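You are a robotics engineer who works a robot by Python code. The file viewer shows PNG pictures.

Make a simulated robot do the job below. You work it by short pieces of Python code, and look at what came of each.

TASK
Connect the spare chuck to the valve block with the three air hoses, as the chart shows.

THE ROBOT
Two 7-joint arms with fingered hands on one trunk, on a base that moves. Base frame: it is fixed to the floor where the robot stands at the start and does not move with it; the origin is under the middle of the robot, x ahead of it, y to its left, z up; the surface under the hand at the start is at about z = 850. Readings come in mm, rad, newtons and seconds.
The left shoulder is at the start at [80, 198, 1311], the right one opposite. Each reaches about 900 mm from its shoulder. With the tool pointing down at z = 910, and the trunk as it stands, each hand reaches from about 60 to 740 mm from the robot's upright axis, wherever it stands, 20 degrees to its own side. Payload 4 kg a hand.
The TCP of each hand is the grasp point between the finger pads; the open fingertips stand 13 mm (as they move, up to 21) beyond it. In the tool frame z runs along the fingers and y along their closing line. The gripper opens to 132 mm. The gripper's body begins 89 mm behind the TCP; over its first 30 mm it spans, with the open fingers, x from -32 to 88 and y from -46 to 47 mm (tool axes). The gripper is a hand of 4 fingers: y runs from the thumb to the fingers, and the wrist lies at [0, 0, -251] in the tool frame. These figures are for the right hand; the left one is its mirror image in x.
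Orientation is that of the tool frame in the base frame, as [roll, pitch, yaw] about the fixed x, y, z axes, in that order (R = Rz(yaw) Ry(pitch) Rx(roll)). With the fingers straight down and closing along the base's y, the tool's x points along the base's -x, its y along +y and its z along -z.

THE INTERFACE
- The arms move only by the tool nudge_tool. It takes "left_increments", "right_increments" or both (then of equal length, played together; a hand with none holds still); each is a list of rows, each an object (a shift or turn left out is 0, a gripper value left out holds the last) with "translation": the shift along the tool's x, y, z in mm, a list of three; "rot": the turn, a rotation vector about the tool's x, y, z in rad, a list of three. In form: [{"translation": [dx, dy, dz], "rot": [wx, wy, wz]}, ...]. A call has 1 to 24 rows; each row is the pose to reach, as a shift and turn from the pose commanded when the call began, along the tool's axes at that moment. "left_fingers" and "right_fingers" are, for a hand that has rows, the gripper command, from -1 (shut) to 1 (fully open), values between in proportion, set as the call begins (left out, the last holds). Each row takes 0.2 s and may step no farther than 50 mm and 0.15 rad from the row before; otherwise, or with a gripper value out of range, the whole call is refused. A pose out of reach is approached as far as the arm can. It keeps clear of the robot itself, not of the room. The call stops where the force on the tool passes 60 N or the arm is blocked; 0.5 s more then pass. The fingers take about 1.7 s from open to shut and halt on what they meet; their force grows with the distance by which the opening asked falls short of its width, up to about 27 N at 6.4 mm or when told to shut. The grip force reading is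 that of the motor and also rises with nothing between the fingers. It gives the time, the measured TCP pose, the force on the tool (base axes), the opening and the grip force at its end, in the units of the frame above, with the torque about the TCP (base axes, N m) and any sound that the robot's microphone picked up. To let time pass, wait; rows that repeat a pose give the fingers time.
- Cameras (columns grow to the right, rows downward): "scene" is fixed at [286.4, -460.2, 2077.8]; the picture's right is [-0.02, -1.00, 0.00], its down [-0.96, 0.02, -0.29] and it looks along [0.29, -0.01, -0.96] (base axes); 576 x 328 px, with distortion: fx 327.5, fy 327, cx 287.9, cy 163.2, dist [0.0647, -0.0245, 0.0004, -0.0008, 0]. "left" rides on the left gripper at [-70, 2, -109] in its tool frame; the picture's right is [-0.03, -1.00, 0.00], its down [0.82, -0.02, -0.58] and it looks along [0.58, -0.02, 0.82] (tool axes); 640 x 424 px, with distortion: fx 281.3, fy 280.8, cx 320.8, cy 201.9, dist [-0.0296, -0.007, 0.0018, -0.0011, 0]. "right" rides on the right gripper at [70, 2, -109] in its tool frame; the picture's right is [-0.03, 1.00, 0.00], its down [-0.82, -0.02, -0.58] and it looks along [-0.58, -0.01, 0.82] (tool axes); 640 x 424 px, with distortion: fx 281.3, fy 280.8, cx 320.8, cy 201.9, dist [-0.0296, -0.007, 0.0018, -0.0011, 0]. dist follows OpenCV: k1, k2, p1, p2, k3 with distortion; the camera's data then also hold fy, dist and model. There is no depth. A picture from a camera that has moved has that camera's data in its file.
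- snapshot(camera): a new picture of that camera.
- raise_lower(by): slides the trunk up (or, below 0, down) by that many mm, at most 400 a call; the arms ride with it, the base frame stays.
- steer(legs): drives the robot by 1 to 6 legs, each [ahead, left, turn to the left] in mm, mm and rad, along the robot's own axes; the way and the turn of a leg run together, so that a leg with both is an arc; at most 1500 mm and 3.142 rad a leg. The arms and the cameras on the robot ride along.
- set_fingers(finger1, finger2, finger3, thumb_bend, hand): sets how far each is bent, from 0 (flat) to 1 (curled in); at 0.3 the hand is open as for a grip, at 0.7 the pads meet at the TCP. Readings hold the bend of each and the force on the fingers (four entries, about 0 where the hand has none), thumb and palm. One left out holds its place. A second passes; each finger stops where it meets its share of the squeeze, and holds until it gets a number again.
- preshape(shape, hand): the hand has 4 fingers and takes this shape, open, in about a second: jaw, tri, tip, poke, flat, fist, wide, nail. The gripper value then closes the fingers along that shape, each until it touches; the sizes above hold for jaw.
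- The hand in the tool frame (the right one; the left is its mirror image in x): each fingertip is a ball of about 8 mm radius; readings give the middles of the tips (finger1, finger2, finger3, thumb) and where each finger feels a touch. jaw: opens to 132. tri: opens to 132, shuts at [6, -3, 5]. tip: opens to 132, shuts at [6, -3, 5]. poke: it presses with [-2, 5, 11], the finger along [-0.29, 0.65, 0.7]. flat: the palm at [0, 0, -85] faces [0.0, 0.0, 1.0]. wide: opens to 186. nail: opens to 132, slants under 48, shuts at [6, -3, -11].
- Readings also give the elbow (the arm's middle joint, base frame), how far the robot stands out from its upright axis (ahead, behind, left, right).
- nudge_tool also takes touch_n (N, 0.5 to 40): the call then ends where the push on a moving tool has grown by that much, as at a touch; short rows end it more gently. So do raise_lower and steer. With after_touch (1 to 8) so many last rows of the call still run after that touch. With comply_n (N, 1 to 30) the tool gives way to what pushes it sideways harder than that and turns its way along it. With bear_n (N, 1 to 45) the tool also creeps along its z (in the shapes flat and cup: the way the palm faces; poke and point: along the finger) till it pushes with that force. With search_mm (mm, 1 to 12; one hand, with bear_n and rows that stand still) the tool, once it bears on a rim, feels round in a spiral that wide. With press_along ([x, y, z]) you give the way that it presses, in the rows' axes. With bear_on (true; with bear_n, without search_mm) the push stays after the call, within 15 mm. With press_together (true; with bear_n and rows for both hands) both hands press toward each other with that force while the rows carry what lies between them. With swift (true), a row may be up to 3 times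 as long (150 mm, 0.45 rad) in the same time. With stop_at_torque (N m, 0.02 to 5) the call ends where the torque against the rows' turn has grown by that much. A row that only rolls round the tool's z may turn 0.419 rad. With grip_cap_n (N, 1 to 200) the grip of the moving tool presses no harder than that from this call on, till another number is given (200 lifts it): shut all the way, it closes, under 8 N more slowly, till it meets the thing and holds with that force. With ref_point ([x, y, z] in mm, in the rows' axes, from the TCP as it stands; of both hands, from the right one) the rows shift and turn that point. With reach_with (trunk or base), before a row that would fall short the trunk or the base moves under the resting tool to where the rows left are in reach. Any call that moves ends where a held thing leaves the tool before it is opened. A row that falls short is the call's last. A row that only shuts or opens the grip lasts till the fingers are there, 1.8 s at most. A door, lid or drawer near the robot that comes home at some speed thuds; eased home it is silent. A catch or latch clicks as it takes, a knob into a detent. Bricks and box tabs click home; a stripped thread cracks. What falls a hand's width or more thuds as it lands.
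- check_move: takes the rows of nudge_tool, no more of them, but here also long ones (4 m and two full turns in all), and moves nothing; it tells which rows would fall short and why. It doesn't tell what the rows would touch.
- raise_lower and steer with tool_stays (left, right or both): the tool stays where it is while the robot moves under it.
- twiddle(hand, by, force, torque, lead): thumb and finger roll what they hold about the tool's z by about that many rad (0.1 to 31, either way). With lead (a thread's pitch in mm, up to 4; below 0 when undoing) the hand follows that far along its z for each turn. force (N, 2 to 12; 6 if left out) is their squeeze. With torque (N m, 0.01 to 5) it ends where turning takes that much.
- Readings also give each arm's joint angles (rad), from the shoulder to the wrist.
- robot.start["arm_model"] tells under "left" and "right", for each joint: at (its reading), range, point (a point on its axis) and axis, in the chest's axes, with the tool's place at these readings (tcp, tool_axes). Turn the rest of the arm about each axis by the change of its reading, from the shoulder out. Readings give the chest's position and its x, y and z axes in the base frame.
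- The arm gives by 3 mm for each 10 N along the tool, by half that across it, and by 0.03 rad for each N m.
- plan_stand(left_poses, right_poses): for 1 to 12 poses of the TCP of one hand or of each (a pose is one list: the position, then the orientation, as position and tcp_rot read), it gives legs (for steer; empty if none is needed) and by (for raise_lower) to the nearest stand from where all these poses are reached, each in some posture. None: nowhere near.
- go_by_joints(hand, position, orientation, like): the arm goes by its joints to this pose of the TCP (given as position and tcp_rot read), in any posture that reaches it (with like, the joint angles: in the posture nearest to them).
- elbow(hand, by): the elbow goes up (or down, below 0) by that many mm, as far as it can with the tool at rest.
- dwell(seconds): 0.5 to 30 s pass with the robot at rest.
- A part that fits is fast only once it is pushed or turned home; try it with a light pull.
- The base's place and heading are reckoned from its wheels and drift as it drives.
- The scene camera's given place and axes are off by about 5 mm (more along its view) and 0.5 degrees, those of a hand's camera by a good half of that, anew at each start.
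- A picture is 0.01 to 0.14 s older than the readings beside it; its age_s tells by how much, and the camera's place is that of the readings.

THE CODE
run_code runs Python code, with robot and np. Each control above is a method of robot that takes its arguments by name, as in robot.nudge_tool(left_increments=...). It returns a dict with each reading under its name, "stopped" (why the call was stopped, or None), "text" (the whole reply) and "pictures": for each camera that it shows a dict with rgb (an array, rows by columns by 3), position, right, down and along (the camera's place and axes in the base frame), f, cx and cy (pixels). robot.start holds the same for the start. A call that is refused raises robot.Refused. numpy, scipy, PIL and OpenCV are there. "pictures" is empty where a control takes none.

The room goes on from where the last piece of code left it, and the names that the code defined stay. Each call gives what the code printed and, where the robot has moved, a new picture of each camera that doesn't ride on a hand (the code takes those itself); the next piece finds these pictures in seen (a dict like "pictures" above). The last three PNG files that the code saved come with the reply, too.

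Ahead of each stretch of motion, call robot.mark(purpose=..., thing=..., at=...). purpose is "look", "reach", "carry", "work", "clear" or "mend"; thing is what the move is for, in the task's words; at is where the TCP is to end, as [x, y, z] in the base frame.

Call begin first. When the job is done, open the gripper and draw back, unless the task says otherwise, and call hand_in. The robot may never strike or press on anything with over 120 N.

Request:
begin()

```text
The code runs in /workdir/runs/start0.
time: 0.0
left_position: [458.7, -7.7, 987.5]
left_tcp_rot: [3.14, -0.003, -3.141]
left_wrist_force: [0.0, -0.5, -0.8]
left_wrist_torque: [0.0, 0.0, 0.04]
left_finger_gap: 132.0
left_grasp_force: 0.0
left_shape: jaw
left_bend: [0.3, 0.3, 0.3, 0.3]
left_finger forces: [0.0, 0.0, 0.0, 0.0, 0.0, 0.0]
left_fingertips: [[-18.5, 73.9, 4.8], [17.0, 74.0, 5.8], [18.1, -73.3, 5.0], [-18.4, -73.9, 4.9]]
left_joint angles: [-0.496, -0.169, 1.428, 0.801, 1.855, 2.852, -2.361]
left_elbow: [204.2, 132.0, 1128.8]
right_position: [376.5, -416.8, 986.2]
right_tcp_rot: [3.141, -0.001, -3.141]
right_wrist_force: [-0.1, -0.8, -0.8]
right_wrist_torque: [0.04, -0.02, 0.01]
right_finger_gap: 131.9
right_grasp_force: 0.1
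right_shape: jaw
right_bend: [0.3, 0.3, 0.3, 0.3]
right_finger forces: [0.0, 0.1, 0.0, 0.1, 0.0, 0.0]
right_fingertips: [[18.4, 73.4, 4.4], [-17.6, 74.4, 4.8], [-17.8, -73.8, 4.4], [17.8, -73.9, 5.2]]
right_joint angles: [0.637, -0.539, 1.662, 0.939, 1.848, 2.861, -0.36]
right_elbow: [141.6, -245.9, 1126.4]
trunk travel left (down, up): [-720.0, 120.0]
robot x, y, heading: [2.9, -1.5, 0.002]
stands out: [554.0, 275.0, 288.0, 499.0]
chest position: [3.0, -0.6, 1310.2]
chest axes: [[1.0, 0.0, -0.0017], [0.0, 1.0, 0.001], [0.0017, -0.001, 1.0]]
at 0 s; pictures: scene
```

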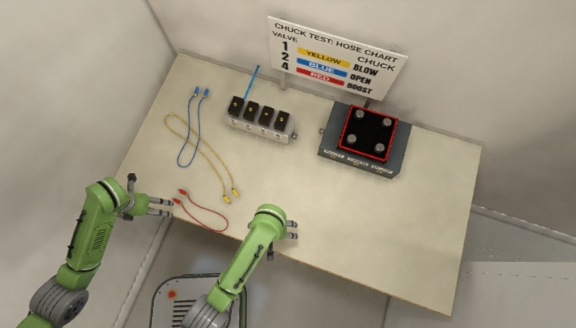

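```python
import cv2, json
from PIL import Image
print(robot.start.keys())
print(robot.start['arm_model'])
P={}
for c in ['scene','left','right']:
    r=robot.snapshot(camera=c)
    p=r['pictures'][c]
    P[c]=p
    print({k:v for k,v in p.items() if k!='rgb'})
    im=Image.fromarray(p['rgb'])
    s=3 if c=='scene' else 2
    im.resize((im.width*s,im.height*s),Image.LANCZOS).save(f'{c}0.png')
```

```text
dict_keys(['stopped', 'text', 'time', 'left_position', 'left_tcp_rot', 'left_wrist_force', 'left_wrist_torque', 'left_finger_gap', 'left_grasp_force', 'left_shape', 'left_bend', 'left_finger forces', 'left_fingertips', 'left_joint angles', 'left_elbow', 'right_position', 'right_tcp_rot', 'right_wrist_force', 'right_wrist_torque', 'right_finger_gap', 'right_grasp_force', 'right_shape', 'right_bend', 'right_finger forces', 'right_fingertips', 'right_joint angles', 'right_elbow', 'trunk travel left (down, up)', 'robot x, y, heading', 'stands out', 'chest position', 'chest axes', 'pictures', 'arm_model'])
{'left': {'at': [-0.49567, -0.16965, 1.4275, 0.80076, 1.85494, 2.85117, -2.36161], 'range': [[-1.8675, 1.8675], [-1.15192, 2.16421], [-0.45379, 1.65806], [0.03491, 2.56563], [-2.86234, 2.86234], [-2.86234, 2.86234], [-3.00197, 3.00197]], 'point': [[77.6, 198.9, 100.1], [77.8, 198.8, 0.1], [53.1, 212.1, -165.5], [203.5, 130.8, -182.6], [294.2, 81.8, -168.4], [455.2, -5.3, -70.8], [455.4, -5.4, -140.8]], 'axis': [[-0.0017, 0.001, 1.0], [-0.4757, -0.8796, 0.0001], [-0.4757, -0.8796, 0.0001], [-0.4757, -0.8796, 0.0001], [-0.7762, 0.4197, -0.4705], [-0.6168, 0.6095, 0.4981], [-0.0024, 0.001, 1.0]], 'slides': [False, False, False, False, False, False, False], 'tcp': [455.8, -5.5, -322.2], 'tool_axes': [[-1.0, 0.0, -0.0024], [0.0, 1.0, -0.001], [0.0024, -0.001, -1.0]]}, 'right':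 {'at': [0.63617, -0.53878, 1.66225, 0.93899, 1.84761, 2.86007, -0.35971], 'range': [[-1.8675, 1.8675], [-1.15192, 2.16421], [-0.45379, 1.65806], [0.03491, 2.56563], [-2.86234, 2.86234], [-2.86234, 2.86234], [-3.00197, 3.00197]], 'point': [[77.6, -196.1, 100.5], [77.8, -196.2, 0.5], [8.7, -145.2, -143.8], [143.1, -244.4, -183.7], [226.0, -305.7, -169.2], [373.0, -414.3, -70.9], [373.2, -414.4, -140.9]], 'axis': [[0.0017, -0.001, -1.0], [-0.5942, -0.8044, -0.0002], [-0.5942, -0.8044, -0.0002], [-0.5942, -0.8044, -0.0002], [0.7083, -0.5234, 0.4737], [0.8123, -0.3058, -0.4966], [0.0037, -0.0017, -1.0]], 'slides': [False, False, False, False, False, False, False], 'tcp': [373.9, -414.7, -322.3], 'tool_axes': [[-1.0, 0.0002, -0.0037], [0.0002, 1.0, -0.0017], [0.0037, -0.0017, -1.0]]}}
{'position': array([ 286.4, -460.2, 2077.8]), 'right': array([-0.0234, -0.9997,  0.    ]), 'down': array([-0.958 ,  0.0224, -0.2859]), 'along': array([ 0.2859, -0.0067, -0.9582]), 'f': 327.5, 'cx': 287.9, 'cy': 163.2, 'fy': 327.0, 'dist': array([ 0.0647, -0.0245,  0.0004, -0.0008,  0.    ]), 'model': 'radial', 'age_s': 0.078}
{'position': array([ 528.7,   -5.6, 1094.6]), 'right': array([ 0.0245, -0.9997,  0.0015]), 'down': array([-0.815 , -0.0191,  0.5792]), 'along': array([-0.579 , -0.0154, -0.8152]), 'f': 281.3, 'cx': 320.8, 'cy': 201.9, 'fy': 280.8, 'dist': array([-0.0296, -0.007 ,  0.0018, -0.0011,  0.    ]), 'model': 'radial', 'age_s': 0.085}
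{'position': array([ 307.5, -415.7, 1094.6]), 'right': array([2.500e-02, 9.997e-01, 1.000e-04]), 'down': array([ 0.8156, -0.0205,  0.5784]), 'along': array([ 0.5782, -0.0144, -0.8157]), 'f': 281.3, 'cx': 320.8, 'cy': 201.9, 'fy': 280.8, 'dist': array([-0.0296, -0.007 ,  0.0018, -0.0011,  0.    ]), 'model': 'radial', 'age_s': 0.095}
at 0 s; pictures: scene0.png, left0.png, right0.png
```

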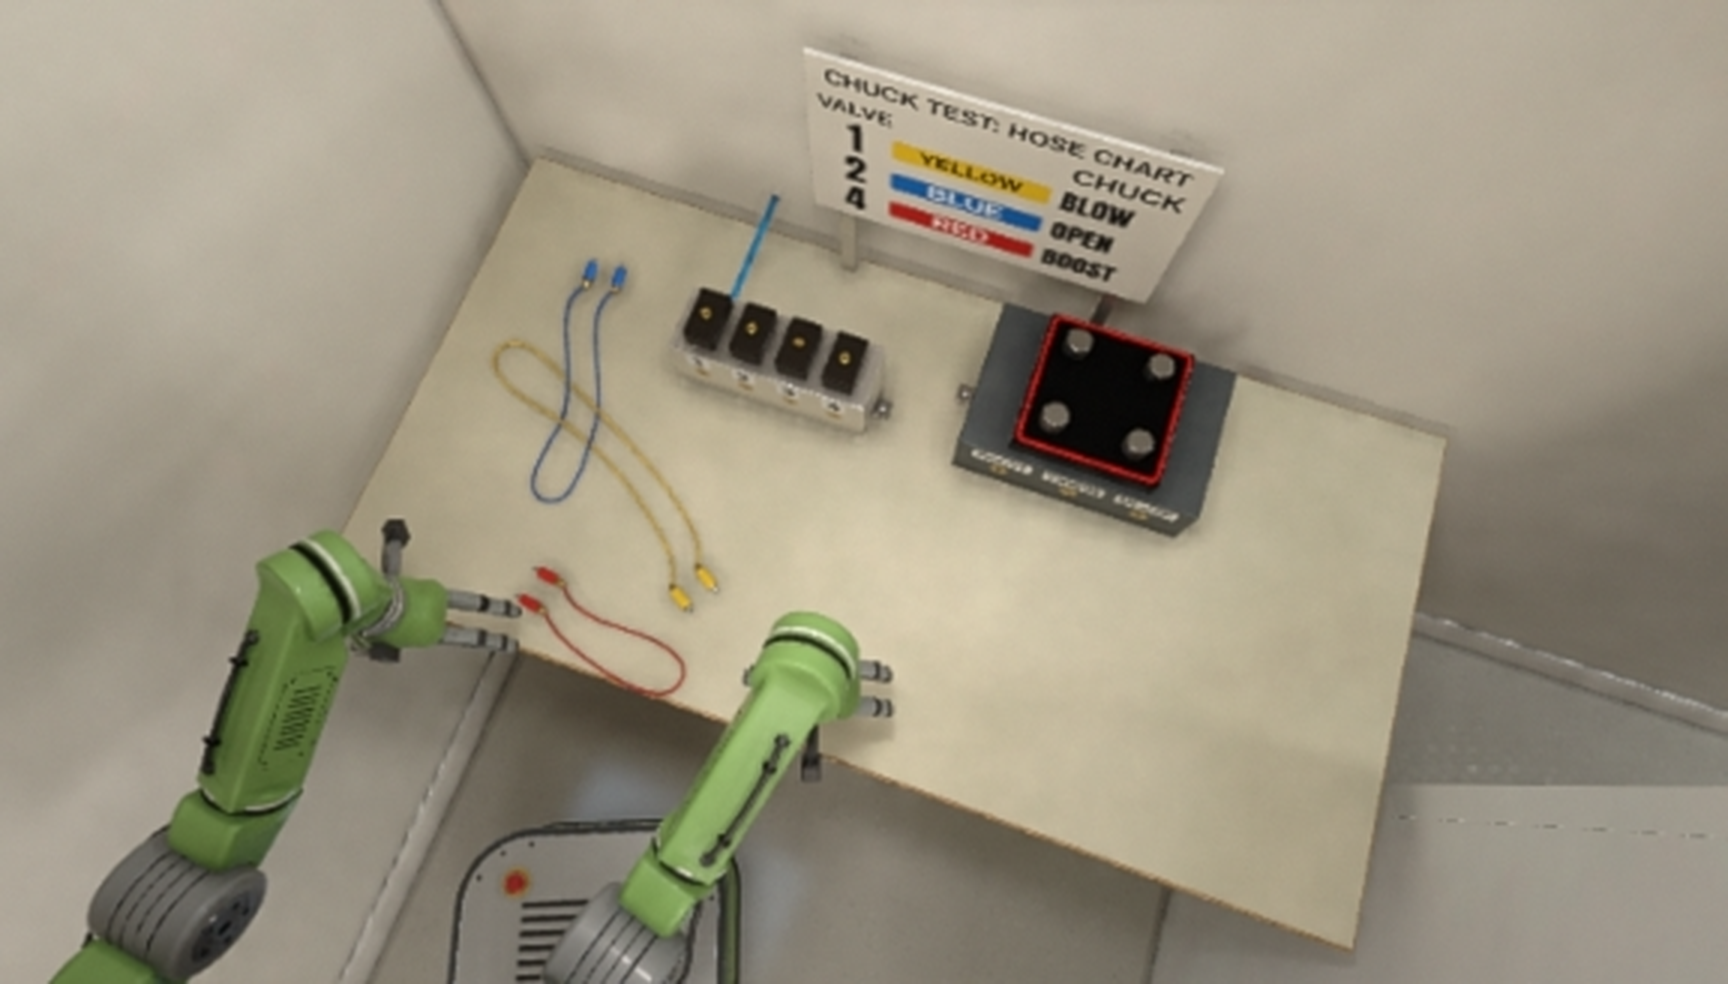

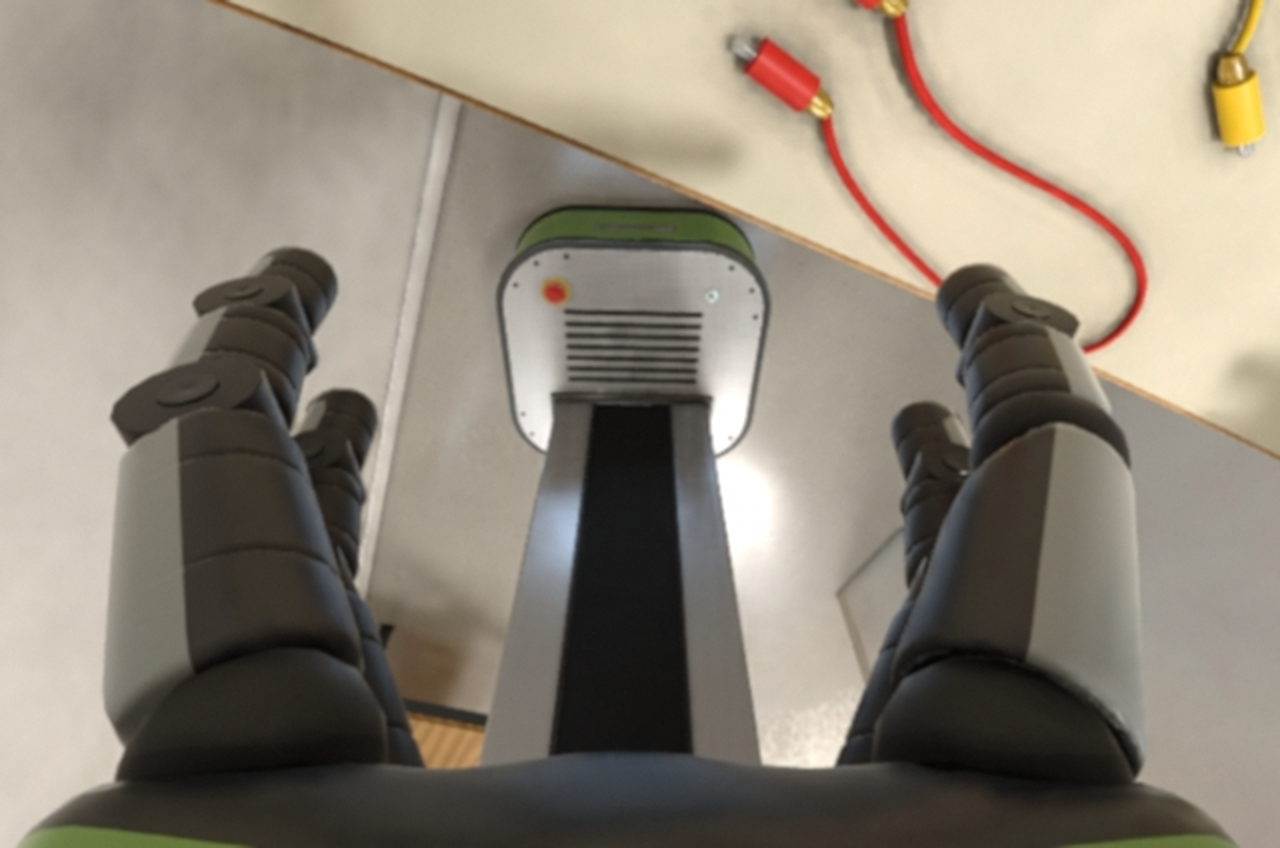

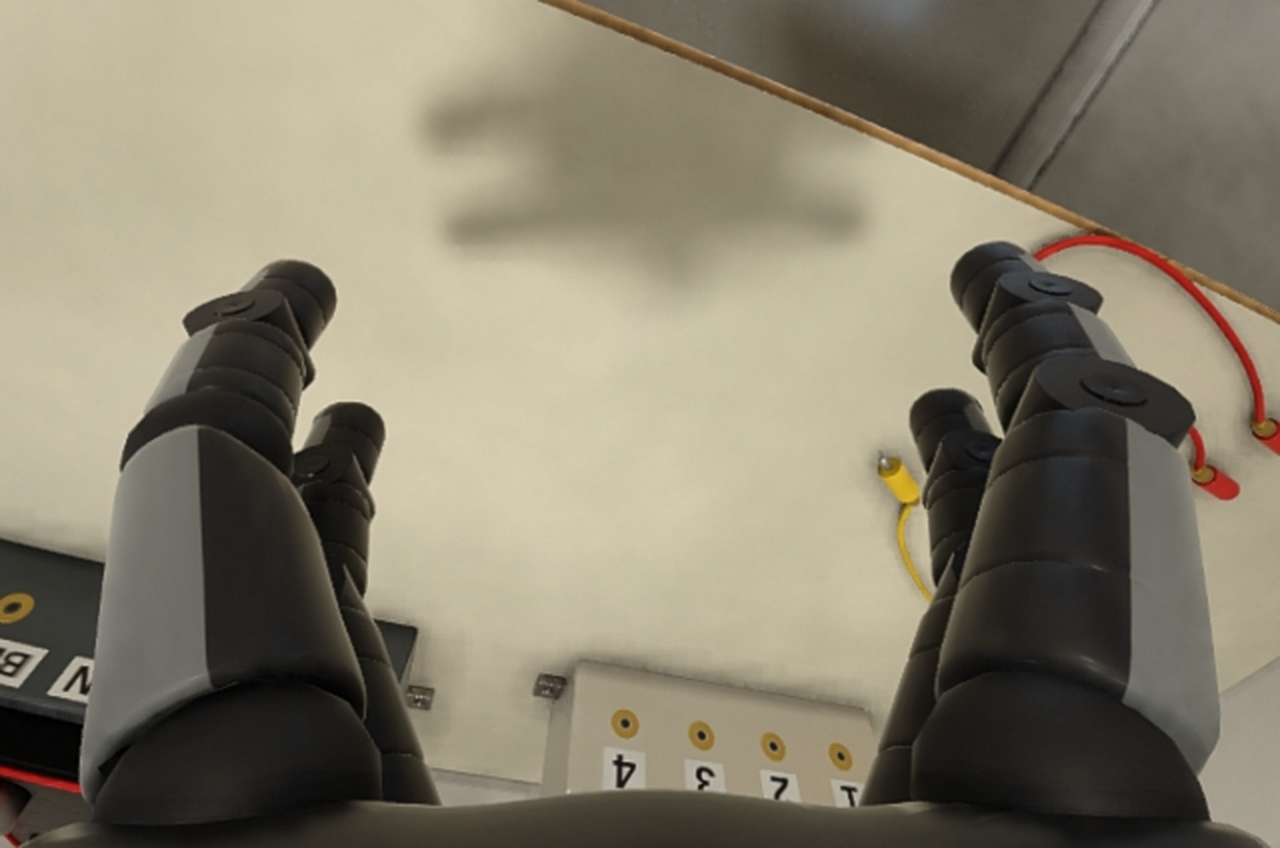

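```python
from scipy.spatial.transform import Rotation as Rot
np.set_printoptions(precision=2,suppress=True,linewidth=150)
def K(p): return np.array([[p['f'],0,p['cx']],[0,p.get('fy',p['f']),p['cy']],[0,0,1.]])
def ray(p,uv):
    n=cv2.undistortPointsIter(np.array([[uv]],float),K(p),np.array(p['dist'],float),None,None,(3,50,1e-9))[0,0]
    d=n[0]*np.array(p['right'])+n[1]*np.array(p['down'])+np.array(p['along'])
    return np.array(p['position'],float),d/np.linalg.norm(d)
def onz(p,uv,z):
    o,d=ray(p,uv); return o+d*(z-o[2])/d[2]
def onplane(p,uv,p0,n):
    o,d=ray(p,uv); return o+d*((np.array(p0)-o)@n)/(d@n)
def proj(p,X):
    X=np.atleast_2d(np.array(X,float))-np.array(p['position'])
    Rm=np.array([p['right'],p['down'],p['along']])
    Xc=X@Rm.T
    uv,_=cv2.projectPoints(Xc,np.zeros(3),np.zeros(3),K(p),np.array(p['dist'],float))
    return uv[:,0]
def tri(*obs):
    A=np.zeros((3,3));b=np.zeros(3);rs=[]
    for p,uv in obs:
        o,d=ray(p,uv);M=np.eye(3)-np.outer(d,d);A+=M;b+=M@o;rs.append((o,M))
    X=np.linalg.solve(A,b)
    return X,[round(float(np.linalg.norm(M@(X-o))),1) for o,M in rs]
def crop(p,box,s,name,grid=10):
    rgb=p['rgb'] if isinstance(p,dict) else p
    x0,y0,x1,y1=box
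    im=cv2.resize(rgb[y0:y1,x0:x1],None,fx=s,fy=s,interpolation=cv2.INTER_CUBIC)
    im=np.ascontiguousarray(im)
    if grid:
        for x in range((x0//grid+1)*grid,x1,grid):
            X=int((x-x0+.5)*s);cv2.line(im,(X,0),(X,8),(0,255,255),1);cv2.putText(im,str(x),(X-12,20),0,.4,(0,255,255),1)
        for y in range((y0//grid+1)*grid,y1,grid):
            Y=int((y-y0+.5)*s);cv2.line(im,(0,Y),(8,Y),(0,255,255),1);cv2.putText(im,str(y),(10,Y+4),0,.4,(0,255,255),1)
    Image.fromarray(im).save(name)
# average several scene pictures
acc=[robot.snapshot(camera='scene')['pictures']['scene']['rgb'].astype(float) for i in range(4)]
S0=dict(P['scene']);S0['rgb']=np.mean(acc,0).astype(np.uint8)
crop(S0,(210,80,420,190),7,'a.png')
crop(S0,(150,75,260,245),7,'b.png')
crop(P['right'],(0,250,460,424),3,'c.png',20)
for n,uv in dict(FL=(340,535),BL=(537,154),BR=(1447,437),FR=(1353,948),e=(720,720)).items():
    print(n,onz(S0,((uv[0]-1)/3,(uv[1]-1)/3),850))
```

```text
FL [609.7  196.22 850.  ]
BL [1167.32  -11.85  850.  ]
BR [  708.08 -1228.57   850.  ]
FR [  103.94 -1004.28   850.  ]
e [ 366.06 -286.55  850.  ]
at 0 s; pictures: a.png, b.png, c.png
```

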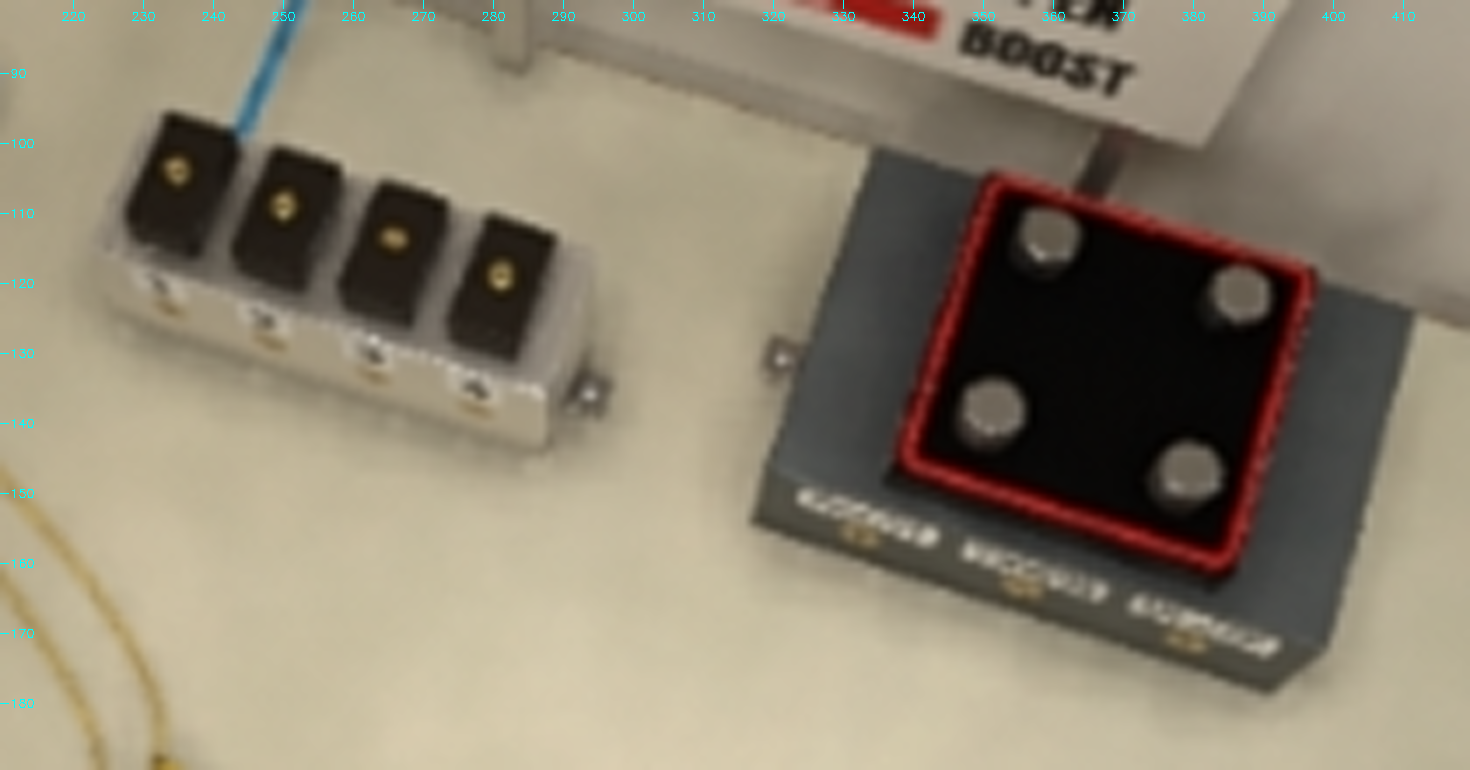

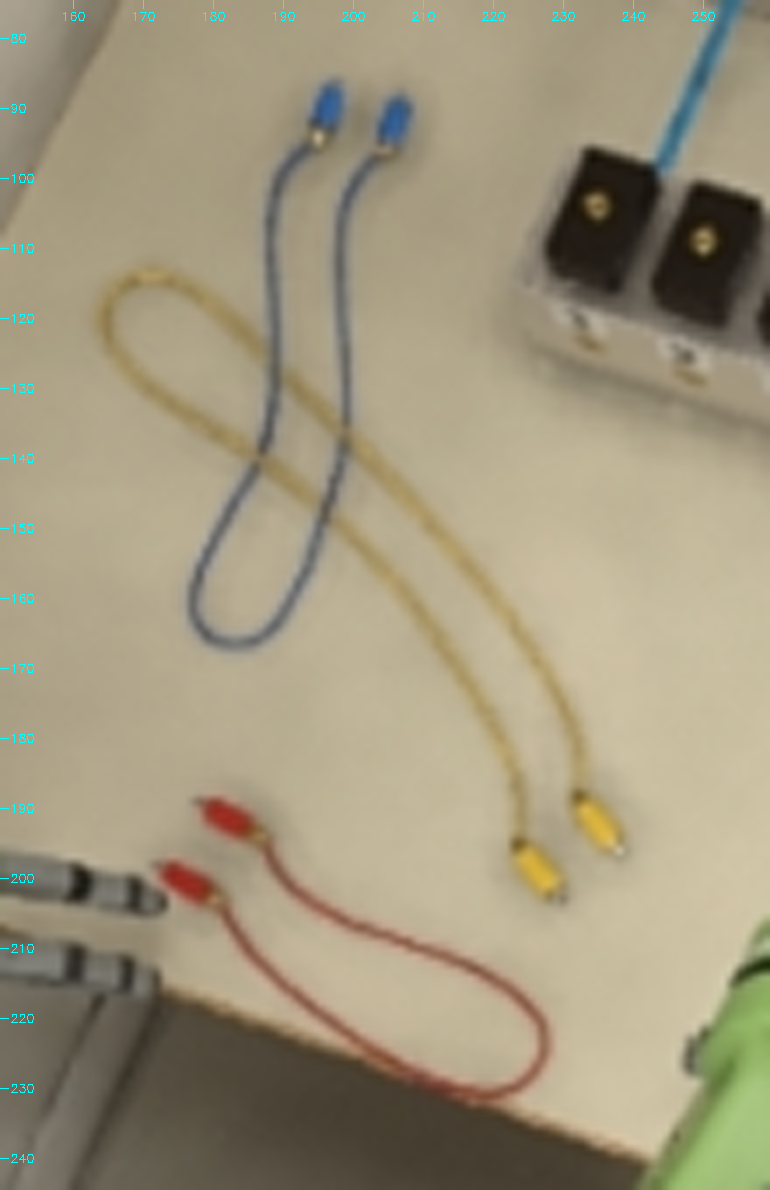

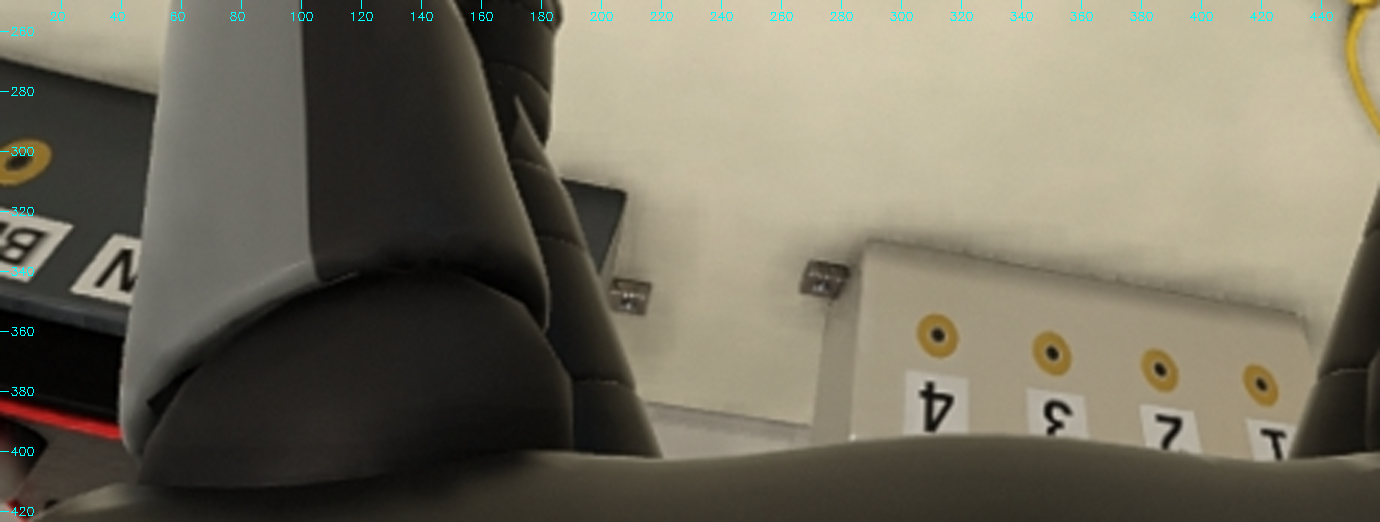

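```python
R0=P['right'];L0=P['left']
def c2(p,box,s,X,Y): return (box[0]+X/s-.5, box[1]+Y/s-.5)
bA=(210,80);bB=(150,75);bC=(0,250)
sp={1:(172,306),2:(272,340),3:(375,374),4:(478,409)}
rp={1:(1261,384),2:(1160,370),3:(1052,353),4:(938,335)}
V={}
for k in sp:
    V[k],e=tri((S0,c2(0,bA,7,*sp[k])),(R0,c2(0,bC,3,*rp[k])));print(k,V[k],e)
print('mid',tri((S0,c2(0,bA,7,1022,587)),(R0,c2(0,bC,3,18,162))))
print('vb corner',tri((S0,c2(0,bA,7,545,452)),(R0,c2(0,bC,3,866,240))))
print('ch corner',tri((S0,c2(0,bA,7,752,522)),(R0,c2(0,bC,3,627,191))))
print('bolt',tri((S0,c2(0,bA,7,590,393)),(R0,c2(0,bC,3,824,280))))
print('bolt',tri((S0,c2(0,bA,7,783,358)),(R0,c2(0,bC,3,629,297))))
for n,(X,Y) in dict(chFL=(752,522),chFR=(1270,693)).items(): print(n,onz(S0,c2(0,bA,7,X,Y),850))
for n,(X,Y) in dict(b1=(328,106),b1n=(318,138),b2=(395,120),b2n=(385,152),y1=(597,825),y1t=(620,850),y1n=(580,798),y2=(538,872),y2t=(560,897),y2n=(518,845),r1=(228,817),r1t=(198,802),r1n=(260,837),r2=(187,882),r2t=(157,866),r2n=(218,900)).items():
    print(n,onz(S0,c2(0,bB,7,X,Y),859))
print('r2',tri((S0,c2(0,bB,7,187,882)),(L0,(391.5,37.5))))
print('y2',tri((S0,c2(0,bB,7,538,872)),(L0,(619,54))))
print('y1',tri((S0,c2(0,bB,7,597,825)),(R0,(449,240))))
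print('r1',tri((S0,c2(0,bB,7,228,817)),(R0,(608,241))))
crop(L0,(350,0,480,80),9,'a.png')
crop(L0,(580,0,640,90),9,'b.png')
```

```text
1 [ 809.6  -263.43  890.62] [1.8, 1.8]
2 [ 787.53 -320.57  891.42] [2.8, 2.8]
3 [ 765.54 -378.31  891.58] [3.3, 3.3]
4 [ 742.61 -435.57  892.6 ] [3.8, 3.8]
mid (array([ 585.31, -735.48,  931.92]), [41.9, 41.9])
vb corner (array([ 732.03, -473.41,  848.17]), [5.0, 5.0])
ch corner (array([ 685.27, -589.07,  849.22]), [5.5, 5.5])
bolt (array([ 765.77, -499.73,  851.96]), [4.8, 4.8])
bolt (array([ 782.58, -611.84,  853.26]), [6.1, 6.1])
chFL [ 687.68 -584.12  850.  ]
chFR [ 582.2  -862.65  850.  ]
b1 [976.22 -98.53 859.  ]
b1n [955.35 -93.76 859.  ]
b2 [ 966.41 -138.07  859.  ]
b2n [ 945.6  -133.13  859.  ]
y1 [ 539.78 -265.67  859.  ]
y1t [ 525.79 -278.33  859.  ]
y1n [ 554.89 -256.15  859.  ]
y2 [ 514.97 -234.86  859.  ]
y2t [ 501.17 -246.99  859.  ]
y2n [ 529.93 -223.68  859.  ]
r1 [549.36 -68.47 859.  ]
r1t [558.02 -51.95 859.  ]
r1n [537.96 -86.18 859.  ]
r2 [514.65 -49.48 859.  ]
r2t [523.72 -33.04 859.  ]
r2n [504.52 -66.47 859.  ]
r2 (array([511.97, -54.81, 874.51]), [0.2, 0.2])
y2 (array([ 512.59, -235.85,  865.57]), [1.2, 1.2])
y1 (array([ 543.34, -264.98,  845.85]), [1.6, 1.6])
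r1 (array([549.99, -64.67, 850.  ]), [1.6, 1.6])
at 0 s; pictures: a.png, b.png
```

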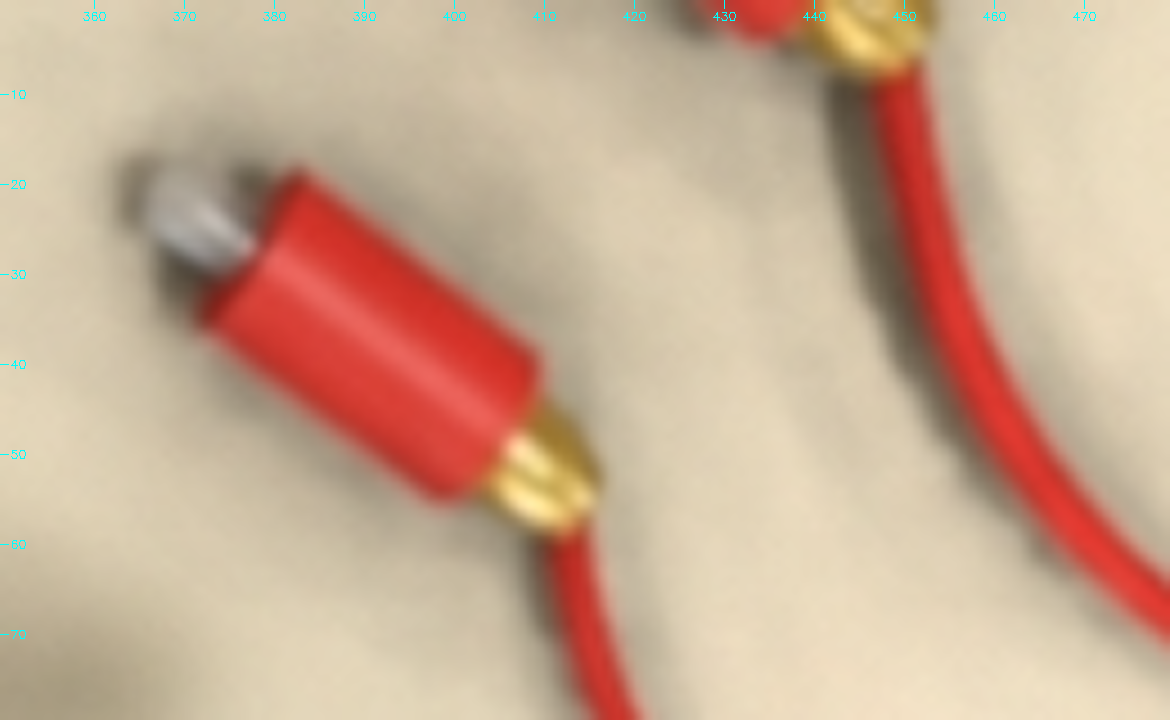

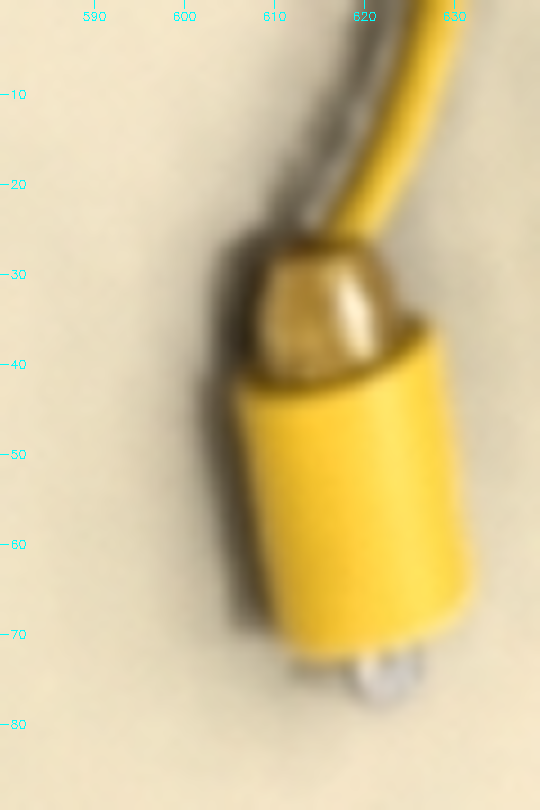

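```python
bL=(350,0)
pts=dict(fa=(298,168),fb=(198,322),ra=(545,365),rb=(440,505),tip=(155,185),fc=(250,245),rc=(495,440),nut=(575,520))
Q={k:onz(L0,c2(0,bL,9,*v),858) for k,v in pts.items()}
for k in Q: print(k,Q[k])
print('dia',np.linalg.norm(Q['fa']-Q['fb']),np.linalg.norm(Q['ra']-Q['rb']),'len',np.linalg.norm(Q['fa']-Q['ra']),np.linalg.norm(Q['fb']-Q['rb']))
fc=(Q['fa']+Q['fb'])/2;rc=(Q['ra']+Q['rb'])/2
print('pin',np.linalg.norm(Q['tip']-fc),'nut',np.linalg.norm(Q['nut']-rc))
TH=np.radians(-21)
U=np.array([np.cos(TH),np.sin(TH),0]);Vv=np.array([-np.sin(TH),np.cos(TH),0]);Z=np.array([0,0,1.])
def uv(X): X=np.array(X);return np.array([X@U,X@Vv,X[2]])
def xy(u,v,z): return u*U+v*Vv+z*Z
hoses=dict(red=[(265,842),(290,885),(350,922),(480,968),(535,1010),(545,1050),(520,1088),(470,1097),(400,1072),(320,1020),(255,960),(222,905)],
 blue=[(312,145),(278,185),(270,260),(275,380),(262,460),(205,555),(192,605),(208,640),(245,647),(285,620),(325,520),(345,440),(343,300),(345,200),(380,157)],
 yellow=[(582,792),(572,735),(520,640),(440,535),(345,430),(275,362),(200,292),(150,275),(112,295),(105,335),(140,385),(262,460),(330,515),(400,590),(470,690),(515,770),(520,840)])
for k,v in hoses.items():
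    X=np.array([onz(S0,c2(0,bB,7,*q),853) for q in v]);print(k,np.linalg.norm(np.diff(X,axis=0),axis=1).sum());print(np.array([uv(x)[:2] for x in X]).round().tolist())
for k in V: print(k,uv(V[k]))
for q in [(860,536),(1022,587),(1187,641)]: print('chuck port',uv(onz(S0,c2(0,bA,7,*q),891)))
for q in [(545,387),(100,245)]: print('vb top',uv(onplane(S0,c2(0,bA,7,*q),V[4],U)))
for q in [(770,465),(1330,645)]: print('ch top',uv(onplane(S0,c2(0,bA,7,*q),V[4],U)))
# base and column
for z in (200,300,400):
  print(z,[onz(L0,q,z) for q in [(277,198),(355,199),(316,120),(250,150),(384,150)]], onz(S0,(200,274),z))
print('base by two views',tri((L0,(277,146)),(S0,(171.3,294))))
print('skirt',[uv(onz(L0,q,0)) for q in [(230,50),(188,280)]],[uv(onz(L0,q,100)) for q in [(220,50),(180,280)]])
print('edge L',[uv(onz(L0,q,850)) for q in [(110,0),(639,228)]],'edge R',[uv(onz(R0,q,850)) for q in [(282,0),(639,155)]])
```

```text
fa [523.   -50.33 858.  ]
fb [511.89 -43.66 858.  ]
ra [509.8 -72.7 858. ]
rb [498.95 -65.82 858.  ]
tip [521.43 -39.09 858.  ]
fc [517.52 -47.2  858.  ]
rc [504.07 -69.58 858.  ]
nut [498.22 -77.54 858.  ]
dia 12.948980876963457 12.845849297041793 len 25.975694189195494 25.657648873840063
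pin 8.852580600001982 nut 10.318354750478397
red 425.37634537079293
[[532.0, 111.0], [515.0, 88.0], [508.0, 50.0], [508.0, -24.0], [497.0, -61.0], [480.0, -74.0], [457.0, -69.0], [444.0, -46.0], [444.0, -7.0], [455.0, 44.0], [472.0, 89.0], [493.0, 118.0]]
blue 660.072448573888
[[923.0, 259.0], [892.0, 267.0], [846.0, 252.0], [779.0, 218.0], [732.0, 204.0], [669.0, 210.0], [640.0, 205.0], [625.0, 188.0], [628.0, 167.0], [650.0, 153.0], [711.0, 157.0], [759.0, 166.0], [838.0, 202.0], [896.0, 227.0], [929.0, 219.0]]
yellow 863.2106503348642
[[614.0, -39.0], [642.0, -21.0], [682.0, 27.0], [724.0, 93.0], [764.0, 168.0], [789.0, 222.0], [814.0, 281.0], [814.0, 312.0], [795.0, 327.0], [771.0, 320.0], [750.0, 288.0], [732.0, 204.0], [714.0, 155.0], [687.0, 101.0], [647.0, 41.0], [613.0, 0.0], [578.0, -17.0]]
1 [850.23  44.2  890.62]
2 [850.11 -17.05 891.42]
3 [850.27 -78.84 891.58]
4 [ 849.38 -140.51  892.6 ]
chuck port [ 849.44 -357.53  891.  ]
chuck port [ 851.1  -448.23  891.  ]
chuck port [ 851.62 -539.22  891.  ]
vb top [ 849.38 -175.9   956.38]
vb top [849.38  77.73 946.46]
ch top [ 849.38 -300.25  952.  ]
ch top [ 849.38 -594.44  959.57]
200 [array([-92.09, 147.1 , 200.  ]), array([ -89.74, -154.72,  200.  ]), array([219.21,   0.96, 200.  ]), array([108.15, 227.41, 200.  ]), array([ 119.28, -235.84,  200.  ])] [235.29  13.51 200.  ]
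300 [array([-22.7 , 130.03, 300.  ]), array([ -20.61, -138.05,  300.  ]), array([253.8 ,   0.22, 300.  ]), array([155.16, 201.37, 300.  ]), array([ 165.05, -210.1 ,  300.  ])] [238.01 -11.72 300.  ]
400 [array([ 46.7 , 112.96, 400.  ]), array([  48.52, -121.38,  400.  ]), array([288.4 ,  -0.51, 400.  ]), array([202.17, 175.32, 400.  ]), array([ 210.81, -184.37,  400.  ])] [240.73 -36.94 400.  ]
base by two views (array([149.22, 129.87, 261.98]), [7.0, 7.0])
skirt [array([258.91, 426.39,   0.  ]), array([-1056.35,   403.42,     0.  ])] [array([268.79, 433.81, 100.  ]), array([-931.83,  424.23,  100.  ])]
edge L [array([444.12, 328.03, 850.  ]), array([ 447.84, -256.9 ,  850.  ])] edge R [array([ 441.26, -305.35,  850.  ]), array([436.23,  63.28, 850.  ])]
at 0 s; pictures: none, as the robot has not moved
```

```python
from scipy.optimize import least_squares
AM=robot.start['arm_model']
def fk(h,q):
    m=AM[h];Rm=np.eye(3);t=np.zeros(3);pts=[]
    for i in range(7):
        a=np.array(m['axis'][i]);a/=np.linalg.norm(a);p=np.array(m['point'][i])
        pts.append(Rm@p+t)
        Ri=Rot.from_rotvec(a*(q[i]-m['at'][i])).as_matrix()
        t=Rm@(p-Ri@p)+t;Rm=Rm@Ri
    return Rm@np.array(m['tcp'])+t,Rm@np.array(m['tool_axes']).T,np.array(pts)
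def toolR(h,head,tilt=0):
    f=np.array([np.cos(head),np.sin(head),0]);z=-Z*np.cos(tilt)+f*np.sin(tilt);ff=f*np.cos(tilt)+Z*np.sin(tilt)
    x=-ff if h=='right' else ff
    return np.array([x,np.cross(z,x),z]).T
def ik(h,p,Rm,q0=None):
    m=AM[h];lo,hi=np.array(m['range']).T;q0=np.clip(np.array(m['at'] if q0 is None else q0),lo+.011,hi-.011)
    def res(q):
        a,b,_=fk(h,q);return np.r_[a-p,200*Rot.from_matrix(b.T@Rm).as_rotvec(),0.3*(q-q0)]
    r=least_squares(res,q0,bounds=(lo+.01,hi-.01),max_nfev=60);return r.x,np.linalg.norm(r.fun[:6])
def test(h,stand,u,v,z,hd):
    # stand=(u0,v0,dz), robot facing table; hd heading in table frame (deg)
    p=np.array([u-stand[0],v-stand[1],z-1310-stand[2]]);Rm=toolR(h,np.radians(hd))
    q0=np.array(AM[h]['at']);az=np.arctan2(p[1]-(198 if h=='left' else -198),p[0]-78)
    if h=='left': q0[0]=az;q0[6]=0.78+np.radians(hd)-(az+.496)
    else: q0[0]=-az;q0[6]=-.36-np.radians(hd)+(az+.637)
    q,e=ik(h,p,Rm,q0);return round(e,1),q.round(2).tolist(),'elbow z',round(fk(h,q)[2][3][2]+1310+stand[2])
T=[('left','y1',611,-36,865,-121),('left','y2',577,-16,865,-121),('right','y2',577,-16,865,-121),('right','y1',611,-36,865,-121),('left','b1',924,255,865,8),('left','b2',929,214,865,8),('left','r2',494,116,865,81),('left','r1',533,111,865,81),('right','r1',533,111,865,81),('right','r2',494,116,865,81),
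('left','v1',814,44,898,0),('left','v4',814,-141,898,0),('left','open',814,-357,898,0),('left','open-',740,-357,960,0),('right','mid',814,-448,898,0),('right','far',814,-539,898,0)]
for st in [(290,-150,0),(290,-150,60)]:
    print(st)
    for t in T: print(t[:2],test(t[0],st,*t[2:]))
```

```text
(290, -150, 0)
('left', 'y1') (np.float64(0.0), [-0.33, -0.78, 1.05, 1.68, 2.13, 2.53, -1.22], 'elbow z', 1038)
('left', 'y2') (np.float64(0.0), [-0.3, -0.89, 0.99, 1.84, 2.14, 2.52, -1.24], 'elbow z', 1041)
('right', 'y2') (np.float64(72.8), [-0.9, -0.01, 0.46, 1.6, 1.9, 2.85, 2.99], 'elbow z', 1007)
('right', 'y1') (np.float64(55.2), [-0.83, 0.02, 0.43, 1.61, 1.89, 2.85, 2.99], 'elbow z', 1006)
('left', 'b1') (np.float64(0.0), [0.36, 0.81, 0.31, 0.45, 2.52, 1.91, 0.74], 'elbow z', 1153)
('left', 'b2') (np.float64(0.0), [0.29, 0.73, 0.38, 0.48, 2.5, 1.95, 0.79], 'elbow z', 1144)
('left', 'r2') (np.float64(0.0), [0.49, -1.09, 0.82, 2.14, 2.24, 2.38, 1.59], 'elbow z', 1061)
('left', 'r1') (np.float64(0.0), [0.36, -1.0, 0.9, 2.01, 2.19, 2.46, 1.67], 'elbow z', 1049)
('right', 'r1') (np.float64(0.0), [-1.22, 0.11, 0.92, 0.76, 2.35, 2.23, 0.58], 'elbow z', 1087)
('right', 'r2') (np.float64(0.0), [-1.31, 0.07, 0.94, 0.78, 2.34, 2.25, 0.66], 'elbow z', 1085)
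('left', 'v1') (np.float64(0.0), [-0.01, -0.07, 1.03, 0.96, 2.16, 2.49, 0.6], 'elbow z', 1077)
('left', 'v4') (np.float64(0.0), [-0.4, 0.12, 0.93, 0.84, 2.23, 2.41, 1.06], 'elbow z', 1090)
('left', 'open') (np.float64(0.0), [-0.74, 0.86, 0.31, 0.45, 2.49, 1.99, 1.65], 'elbow z', 1169)
('left', 'open-') (np.float64(0.0), [-0.83, 0.49, 0.77, 0.64, 2.19, 2.45, 1.45], 'elbow z', 1145)
('right', 'mid') (np.float64(0.0), [0.22, -0.04, 1.07, 0.86, 2.22, 2.42, 0.42], 'elbow z', 1088)
('right', 'far') (np.float64(0.0), [0.41, 0.11, 0.98, 0.77, 2.26, 2.37, 0.28], 'elbow z', 1097)
(290, -150, 60)
('left', 'y1') (np.float64(0.0), [-0.33, -0.77, 0.97, 1.57, 2.36, 2.21, -0.99], 'elbow z', 1092)
('left', 'y2') (np.float64(0.0), [-0.3, -0.89, 0.93, 1.71, 2.38, 2.18, -1.0], 'elbow z', 1098)
('right', 'y2') (np.float64(77.2), [-0.89, 0.33, -0.21, 1.84, 1.91, 2.85, 2.99], 'elbow z', 1050)
('right', 'y1') (np.float64(61.5), [-0.82, 0.35, -0.21, 1.82, 1.9, 2.85, 2.99], 'elbow z', 1051)
('left', 'b1') (np.float64(0.0), [0.36, 1.04, -0.06, 0.35, 2.67, 1.6, 0.88], 'elbow z', 1222)
('left', 'b2') (np.float64(0.0), [0.29, 0.88, 0.13, 0.4, 2.63, 1.68, 0.91], 'elbow z', 1203)
('left', 'r2') (np.float64(0.0), [0.49, -1.11, 0.81, 1.96, 2.45, 2.05, 1.8], 'elbow z', 1124)
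('left', 'r1') (np.float64(0.0), [0.36, -1.01, 0.87, 1.85, 2.41, 2.12, 1.89], 'elbow z', 1110)
('right', 'r1') (np.float64(0.0), [-1.23, 0.14, 0.8, 0.7, 2.48, 2.0, 0.72], 'elbow z', 1133)
('right', 'r2') (np.float64(0.0), [-1.31, 0.1, 0.82, 0.72, 2.47, 2.01, 0.79], 'elbow z', 1131)
('left', 'v1') (np.float64(0.0), [-0.01, -0.06, 0.92, 0.92, 2.34, 2.23, 0.78], 'elbow z', 1120)
('left', 'v4') (np.float64(0.0), [-0.4, 0.12, 0.82, 0.79, 2.39, 2.16, 1.22], 'elbow z', 1134)
('left', 'open') (np.float64(0.0), [-0.74, 1.01, 0.04, 0.37, 2.62, 1.71, 1.79], 'elbow z', 1229)
('left', 'open-') (np.float64(0.0), [-0.83, 0.47, 0.67, 0.63, 2.35, 2.22, 1.61], 'elbow z', 1184)
('right', 'mid') (np.float64(0.0), [0.22, -0.03, 0.96, 0.82, 2.38, 2.18, 0.58], 'elbow z', 1131)
('right', 'far') (np.float64(0.0), [0.41, 0.11, 0.87, 0.74, 2.41, 2.13, 0.43], 'elbow z', 1140)
at 0 s; pictures: none, as the robot has not moved
```

```python
T=[('left','y1',611,-36,865,-121),('left','y1up',611,-36,980,-121),('left','y2',577,-16,865,-121),('left','y2up',577,-16,980,-121),('left','b1',924,255,865,8),('left','b1up',900,240,1000,8),('left','b2',929,214,865,8),('left','r2',494,116,865,81),('left','r2up',494,116,980,81),('left','r1',533,111,865,81),
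('left','v1',814,44,898,0),('left','v4',814,-141,898,0),('left','open',814,-357,898,0),('left','mid',814,-448,898,0),('left','far',814,-539,898,0),('left','farup',780,-539,1000,0)]
for st in [(350,-280,0),(360,-270,0)]:
    print(st)
    for t in T: print(t[:2],test(t[0],st,*t[2:]))
def pose6(h,p,head): return list(map(float,p))+list(map(float,Rot.from_matrix(toolR(h,head)).as_euler('xyz')))
print(robot.plan_stand(left_poses=[pose6('left',xy(*t[2:5]),np.radians(t[5])+TH) for t in [T[0],T[2],T[4],T[6],T[7],T[9],T[10],T[14]]]))
```

```text
(350, -280, 0)
('left', 'y1') (np.float64(0.0), [0.24, -0.97, 0.93, 1.97, 2.17, 2.48, -1.76], 'elbow z', 1046)
('left', 'y1up') (np.float64(26.1), [0.24, -1.14, 1.2, 2.1, 1.85, 2.85, -2.07], 'elbow z', 1075)
('left', 'y2') (np.float64(0.0), [0.41, -1.04, 0.87, 2.07, 2.21, 2.43, -1.89], 'elbow z', 1053)
('left', 'y2up') (np.float64(28.9), [0.41, -1.14, 1.02, 2.29, 1.85, 2.85, -2.24], 'elbow z', 1069)
('left', 'b1') (np.float64(0.0), [0.6, 0.87, 0.24, 0.43, 2.54, 1.87, 0.52], 'elbow z', 1160)
('left', 'b1up') (np.float64(0.0), [0.6, 0.65, 0.71, 0.58, 2.14, 2.52, 0.12], 'elbow z', 1176)
('left', 'b2') (np.float64(0.0), [0.53, 0.7, 0.41, 0.5, 2.5, 1.97, 0.53], 'elbow z', 1140)
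('left', 'r2') (np.float64(0.0), [1.25, -0.92, 0.97, 1.89, 2.15, 2.51, 0.75], 'elbow z', 1042)
('left', 'r2up') (np.float64(21.8), [1.25, -1.14, 1.35, 1.93, 1.85, 2.85, 0.45], 'elbow z', 1083)
('left', 'r1') (np.float64(0.0), [1.07, -0.89, 0.99, 1.84, 2.14, 2.52, 0.91], 'elbow z', 1041)
('left', 'v1') (np.float64(0.0), [0.31, -0.25, 1.12, 1.09, 2.1, 2.57, 0.22], 'elbow z', 1066)
('left', 'v4') (np.float64(0.0), [-0.15, -0.32, 1.14, 1.15, 2.08, 2.6, 0.66], 'elbow z', 1063)
('left', 'open') (np.float64(0.0), [-0.62, 0.07, 0.96, 0.87, 2.21, 2.43, 1.26], 'elbow z', 1086)
('left', 'mid') (np.float64(0.0), [-0.76, 0.37, 0.75, 0.69, 2.32, 2.27, 1.51], 'elbow z', 1113)
('left', 'far') (np.float64(0.0), [-0.87, 0.82, 0.35, 0.46, 2.48, 2.01, 1.77], 'elbow z', 1164)
('left', 'farup') (np.float64(0.0), [-0.91, 0.69, 0.67, 0.56, 2.17, 2.49, 1.51], 'elbow z', 1180)
(360, -270, 0)
('left', 'y1') (np.float64(0.0), [0.2, -1.0, 0.9, 2.01, 2.19, 2.46, -1.7], 'elbow z', 1049)
('left', 'y1up') (np.float64(27.8), [0.2, -1.14, 1.12, 2.19, 1.85, 2.85, -2.03], 'elbow z', 1071)
('left', 'y2') (np.float64(0.0), [0.38, -1.07, 0.84, 2.12, 2.23, 2.4, -1.83], 'elbow z', 1058)
('left', 'y2up') (np.float64(29.2), [0.38, -1.14, 0.94, 2.38, 1.85, 2.85, -2.21], 'elbow z', 1068)
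('left', 'b1') (np.float64(0.0), [0.59, 0.74, 0.38, 0.48, 2.5, 1.95, 0.48], 'elbow z', 1144)
('left', 'b1up') (np.float64(0.0), [0.59, 0.56, 0.79, 0.61, 2.09, 2.58, 0.07], 'elbow z', 1168)
('left', 'b2') (np.float64(0.0), [0.53, 0.6, 0.51, 0.54, 2.46, 2.03, 0.51], 'elbow z', 1128)
('left', 'r2') (np.float64(0.0), [1.28, -0.95, 0.94, 1.94, 2.16, 2.49, 0.73], 'elbow z', 1045)
('left', 'r2up') (np.float64(24.7), [1.28, -1.14, 1.25, 2.04, 1.85, 2.85, 0.42], 'elbow z', 1077)
('left', 'r1') (np.float64(0.0), [1.09, -0.93, 0.96, 1.9, 2.15, 2.5, 0.91], 'elbow z', 1043)
('left', 'v1') (np.float64(0.0), [0.3, -0.31, 1.14, 1.14, 2.08, 2.59, 0.21], 'elbow z', 1064)
('left', 'v4') (np.float64(0.0), [-0.18, -0.35, 1.15, 1.17, 2.07, 2.61, 0.68], 'elbow z', 1062)
('left', 'open') (np.float64(0.0), [-0.65, 0.06, 0.96, 0.88, 2.21, 2.44, 1.28], 'elbow z', 1086)
('left', 'mid') (np.float64(0.0), [-0.79, 0.37, 0.75, 0.69, 2.32, 2.27, 1.53], 'elbow z', 1113)
('left', 'far') (np.float64(0.0), [-0.89, 0.83, 0.34, 0.46, 2.48, 2.0, 1.8], 'elbow z', 1166)
('left', 'farup') (np.float64(0.0), [-0.94, 0.7, 0.66, 0.56, 2.18, 2.48, 1.54], 'elbow z', 1182)
{'stopped': None, 'text': 'legs: None\nby: None', 'legs': None, 'by': None, 'pictures': {}}
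at 0 s; pictures: scene
```

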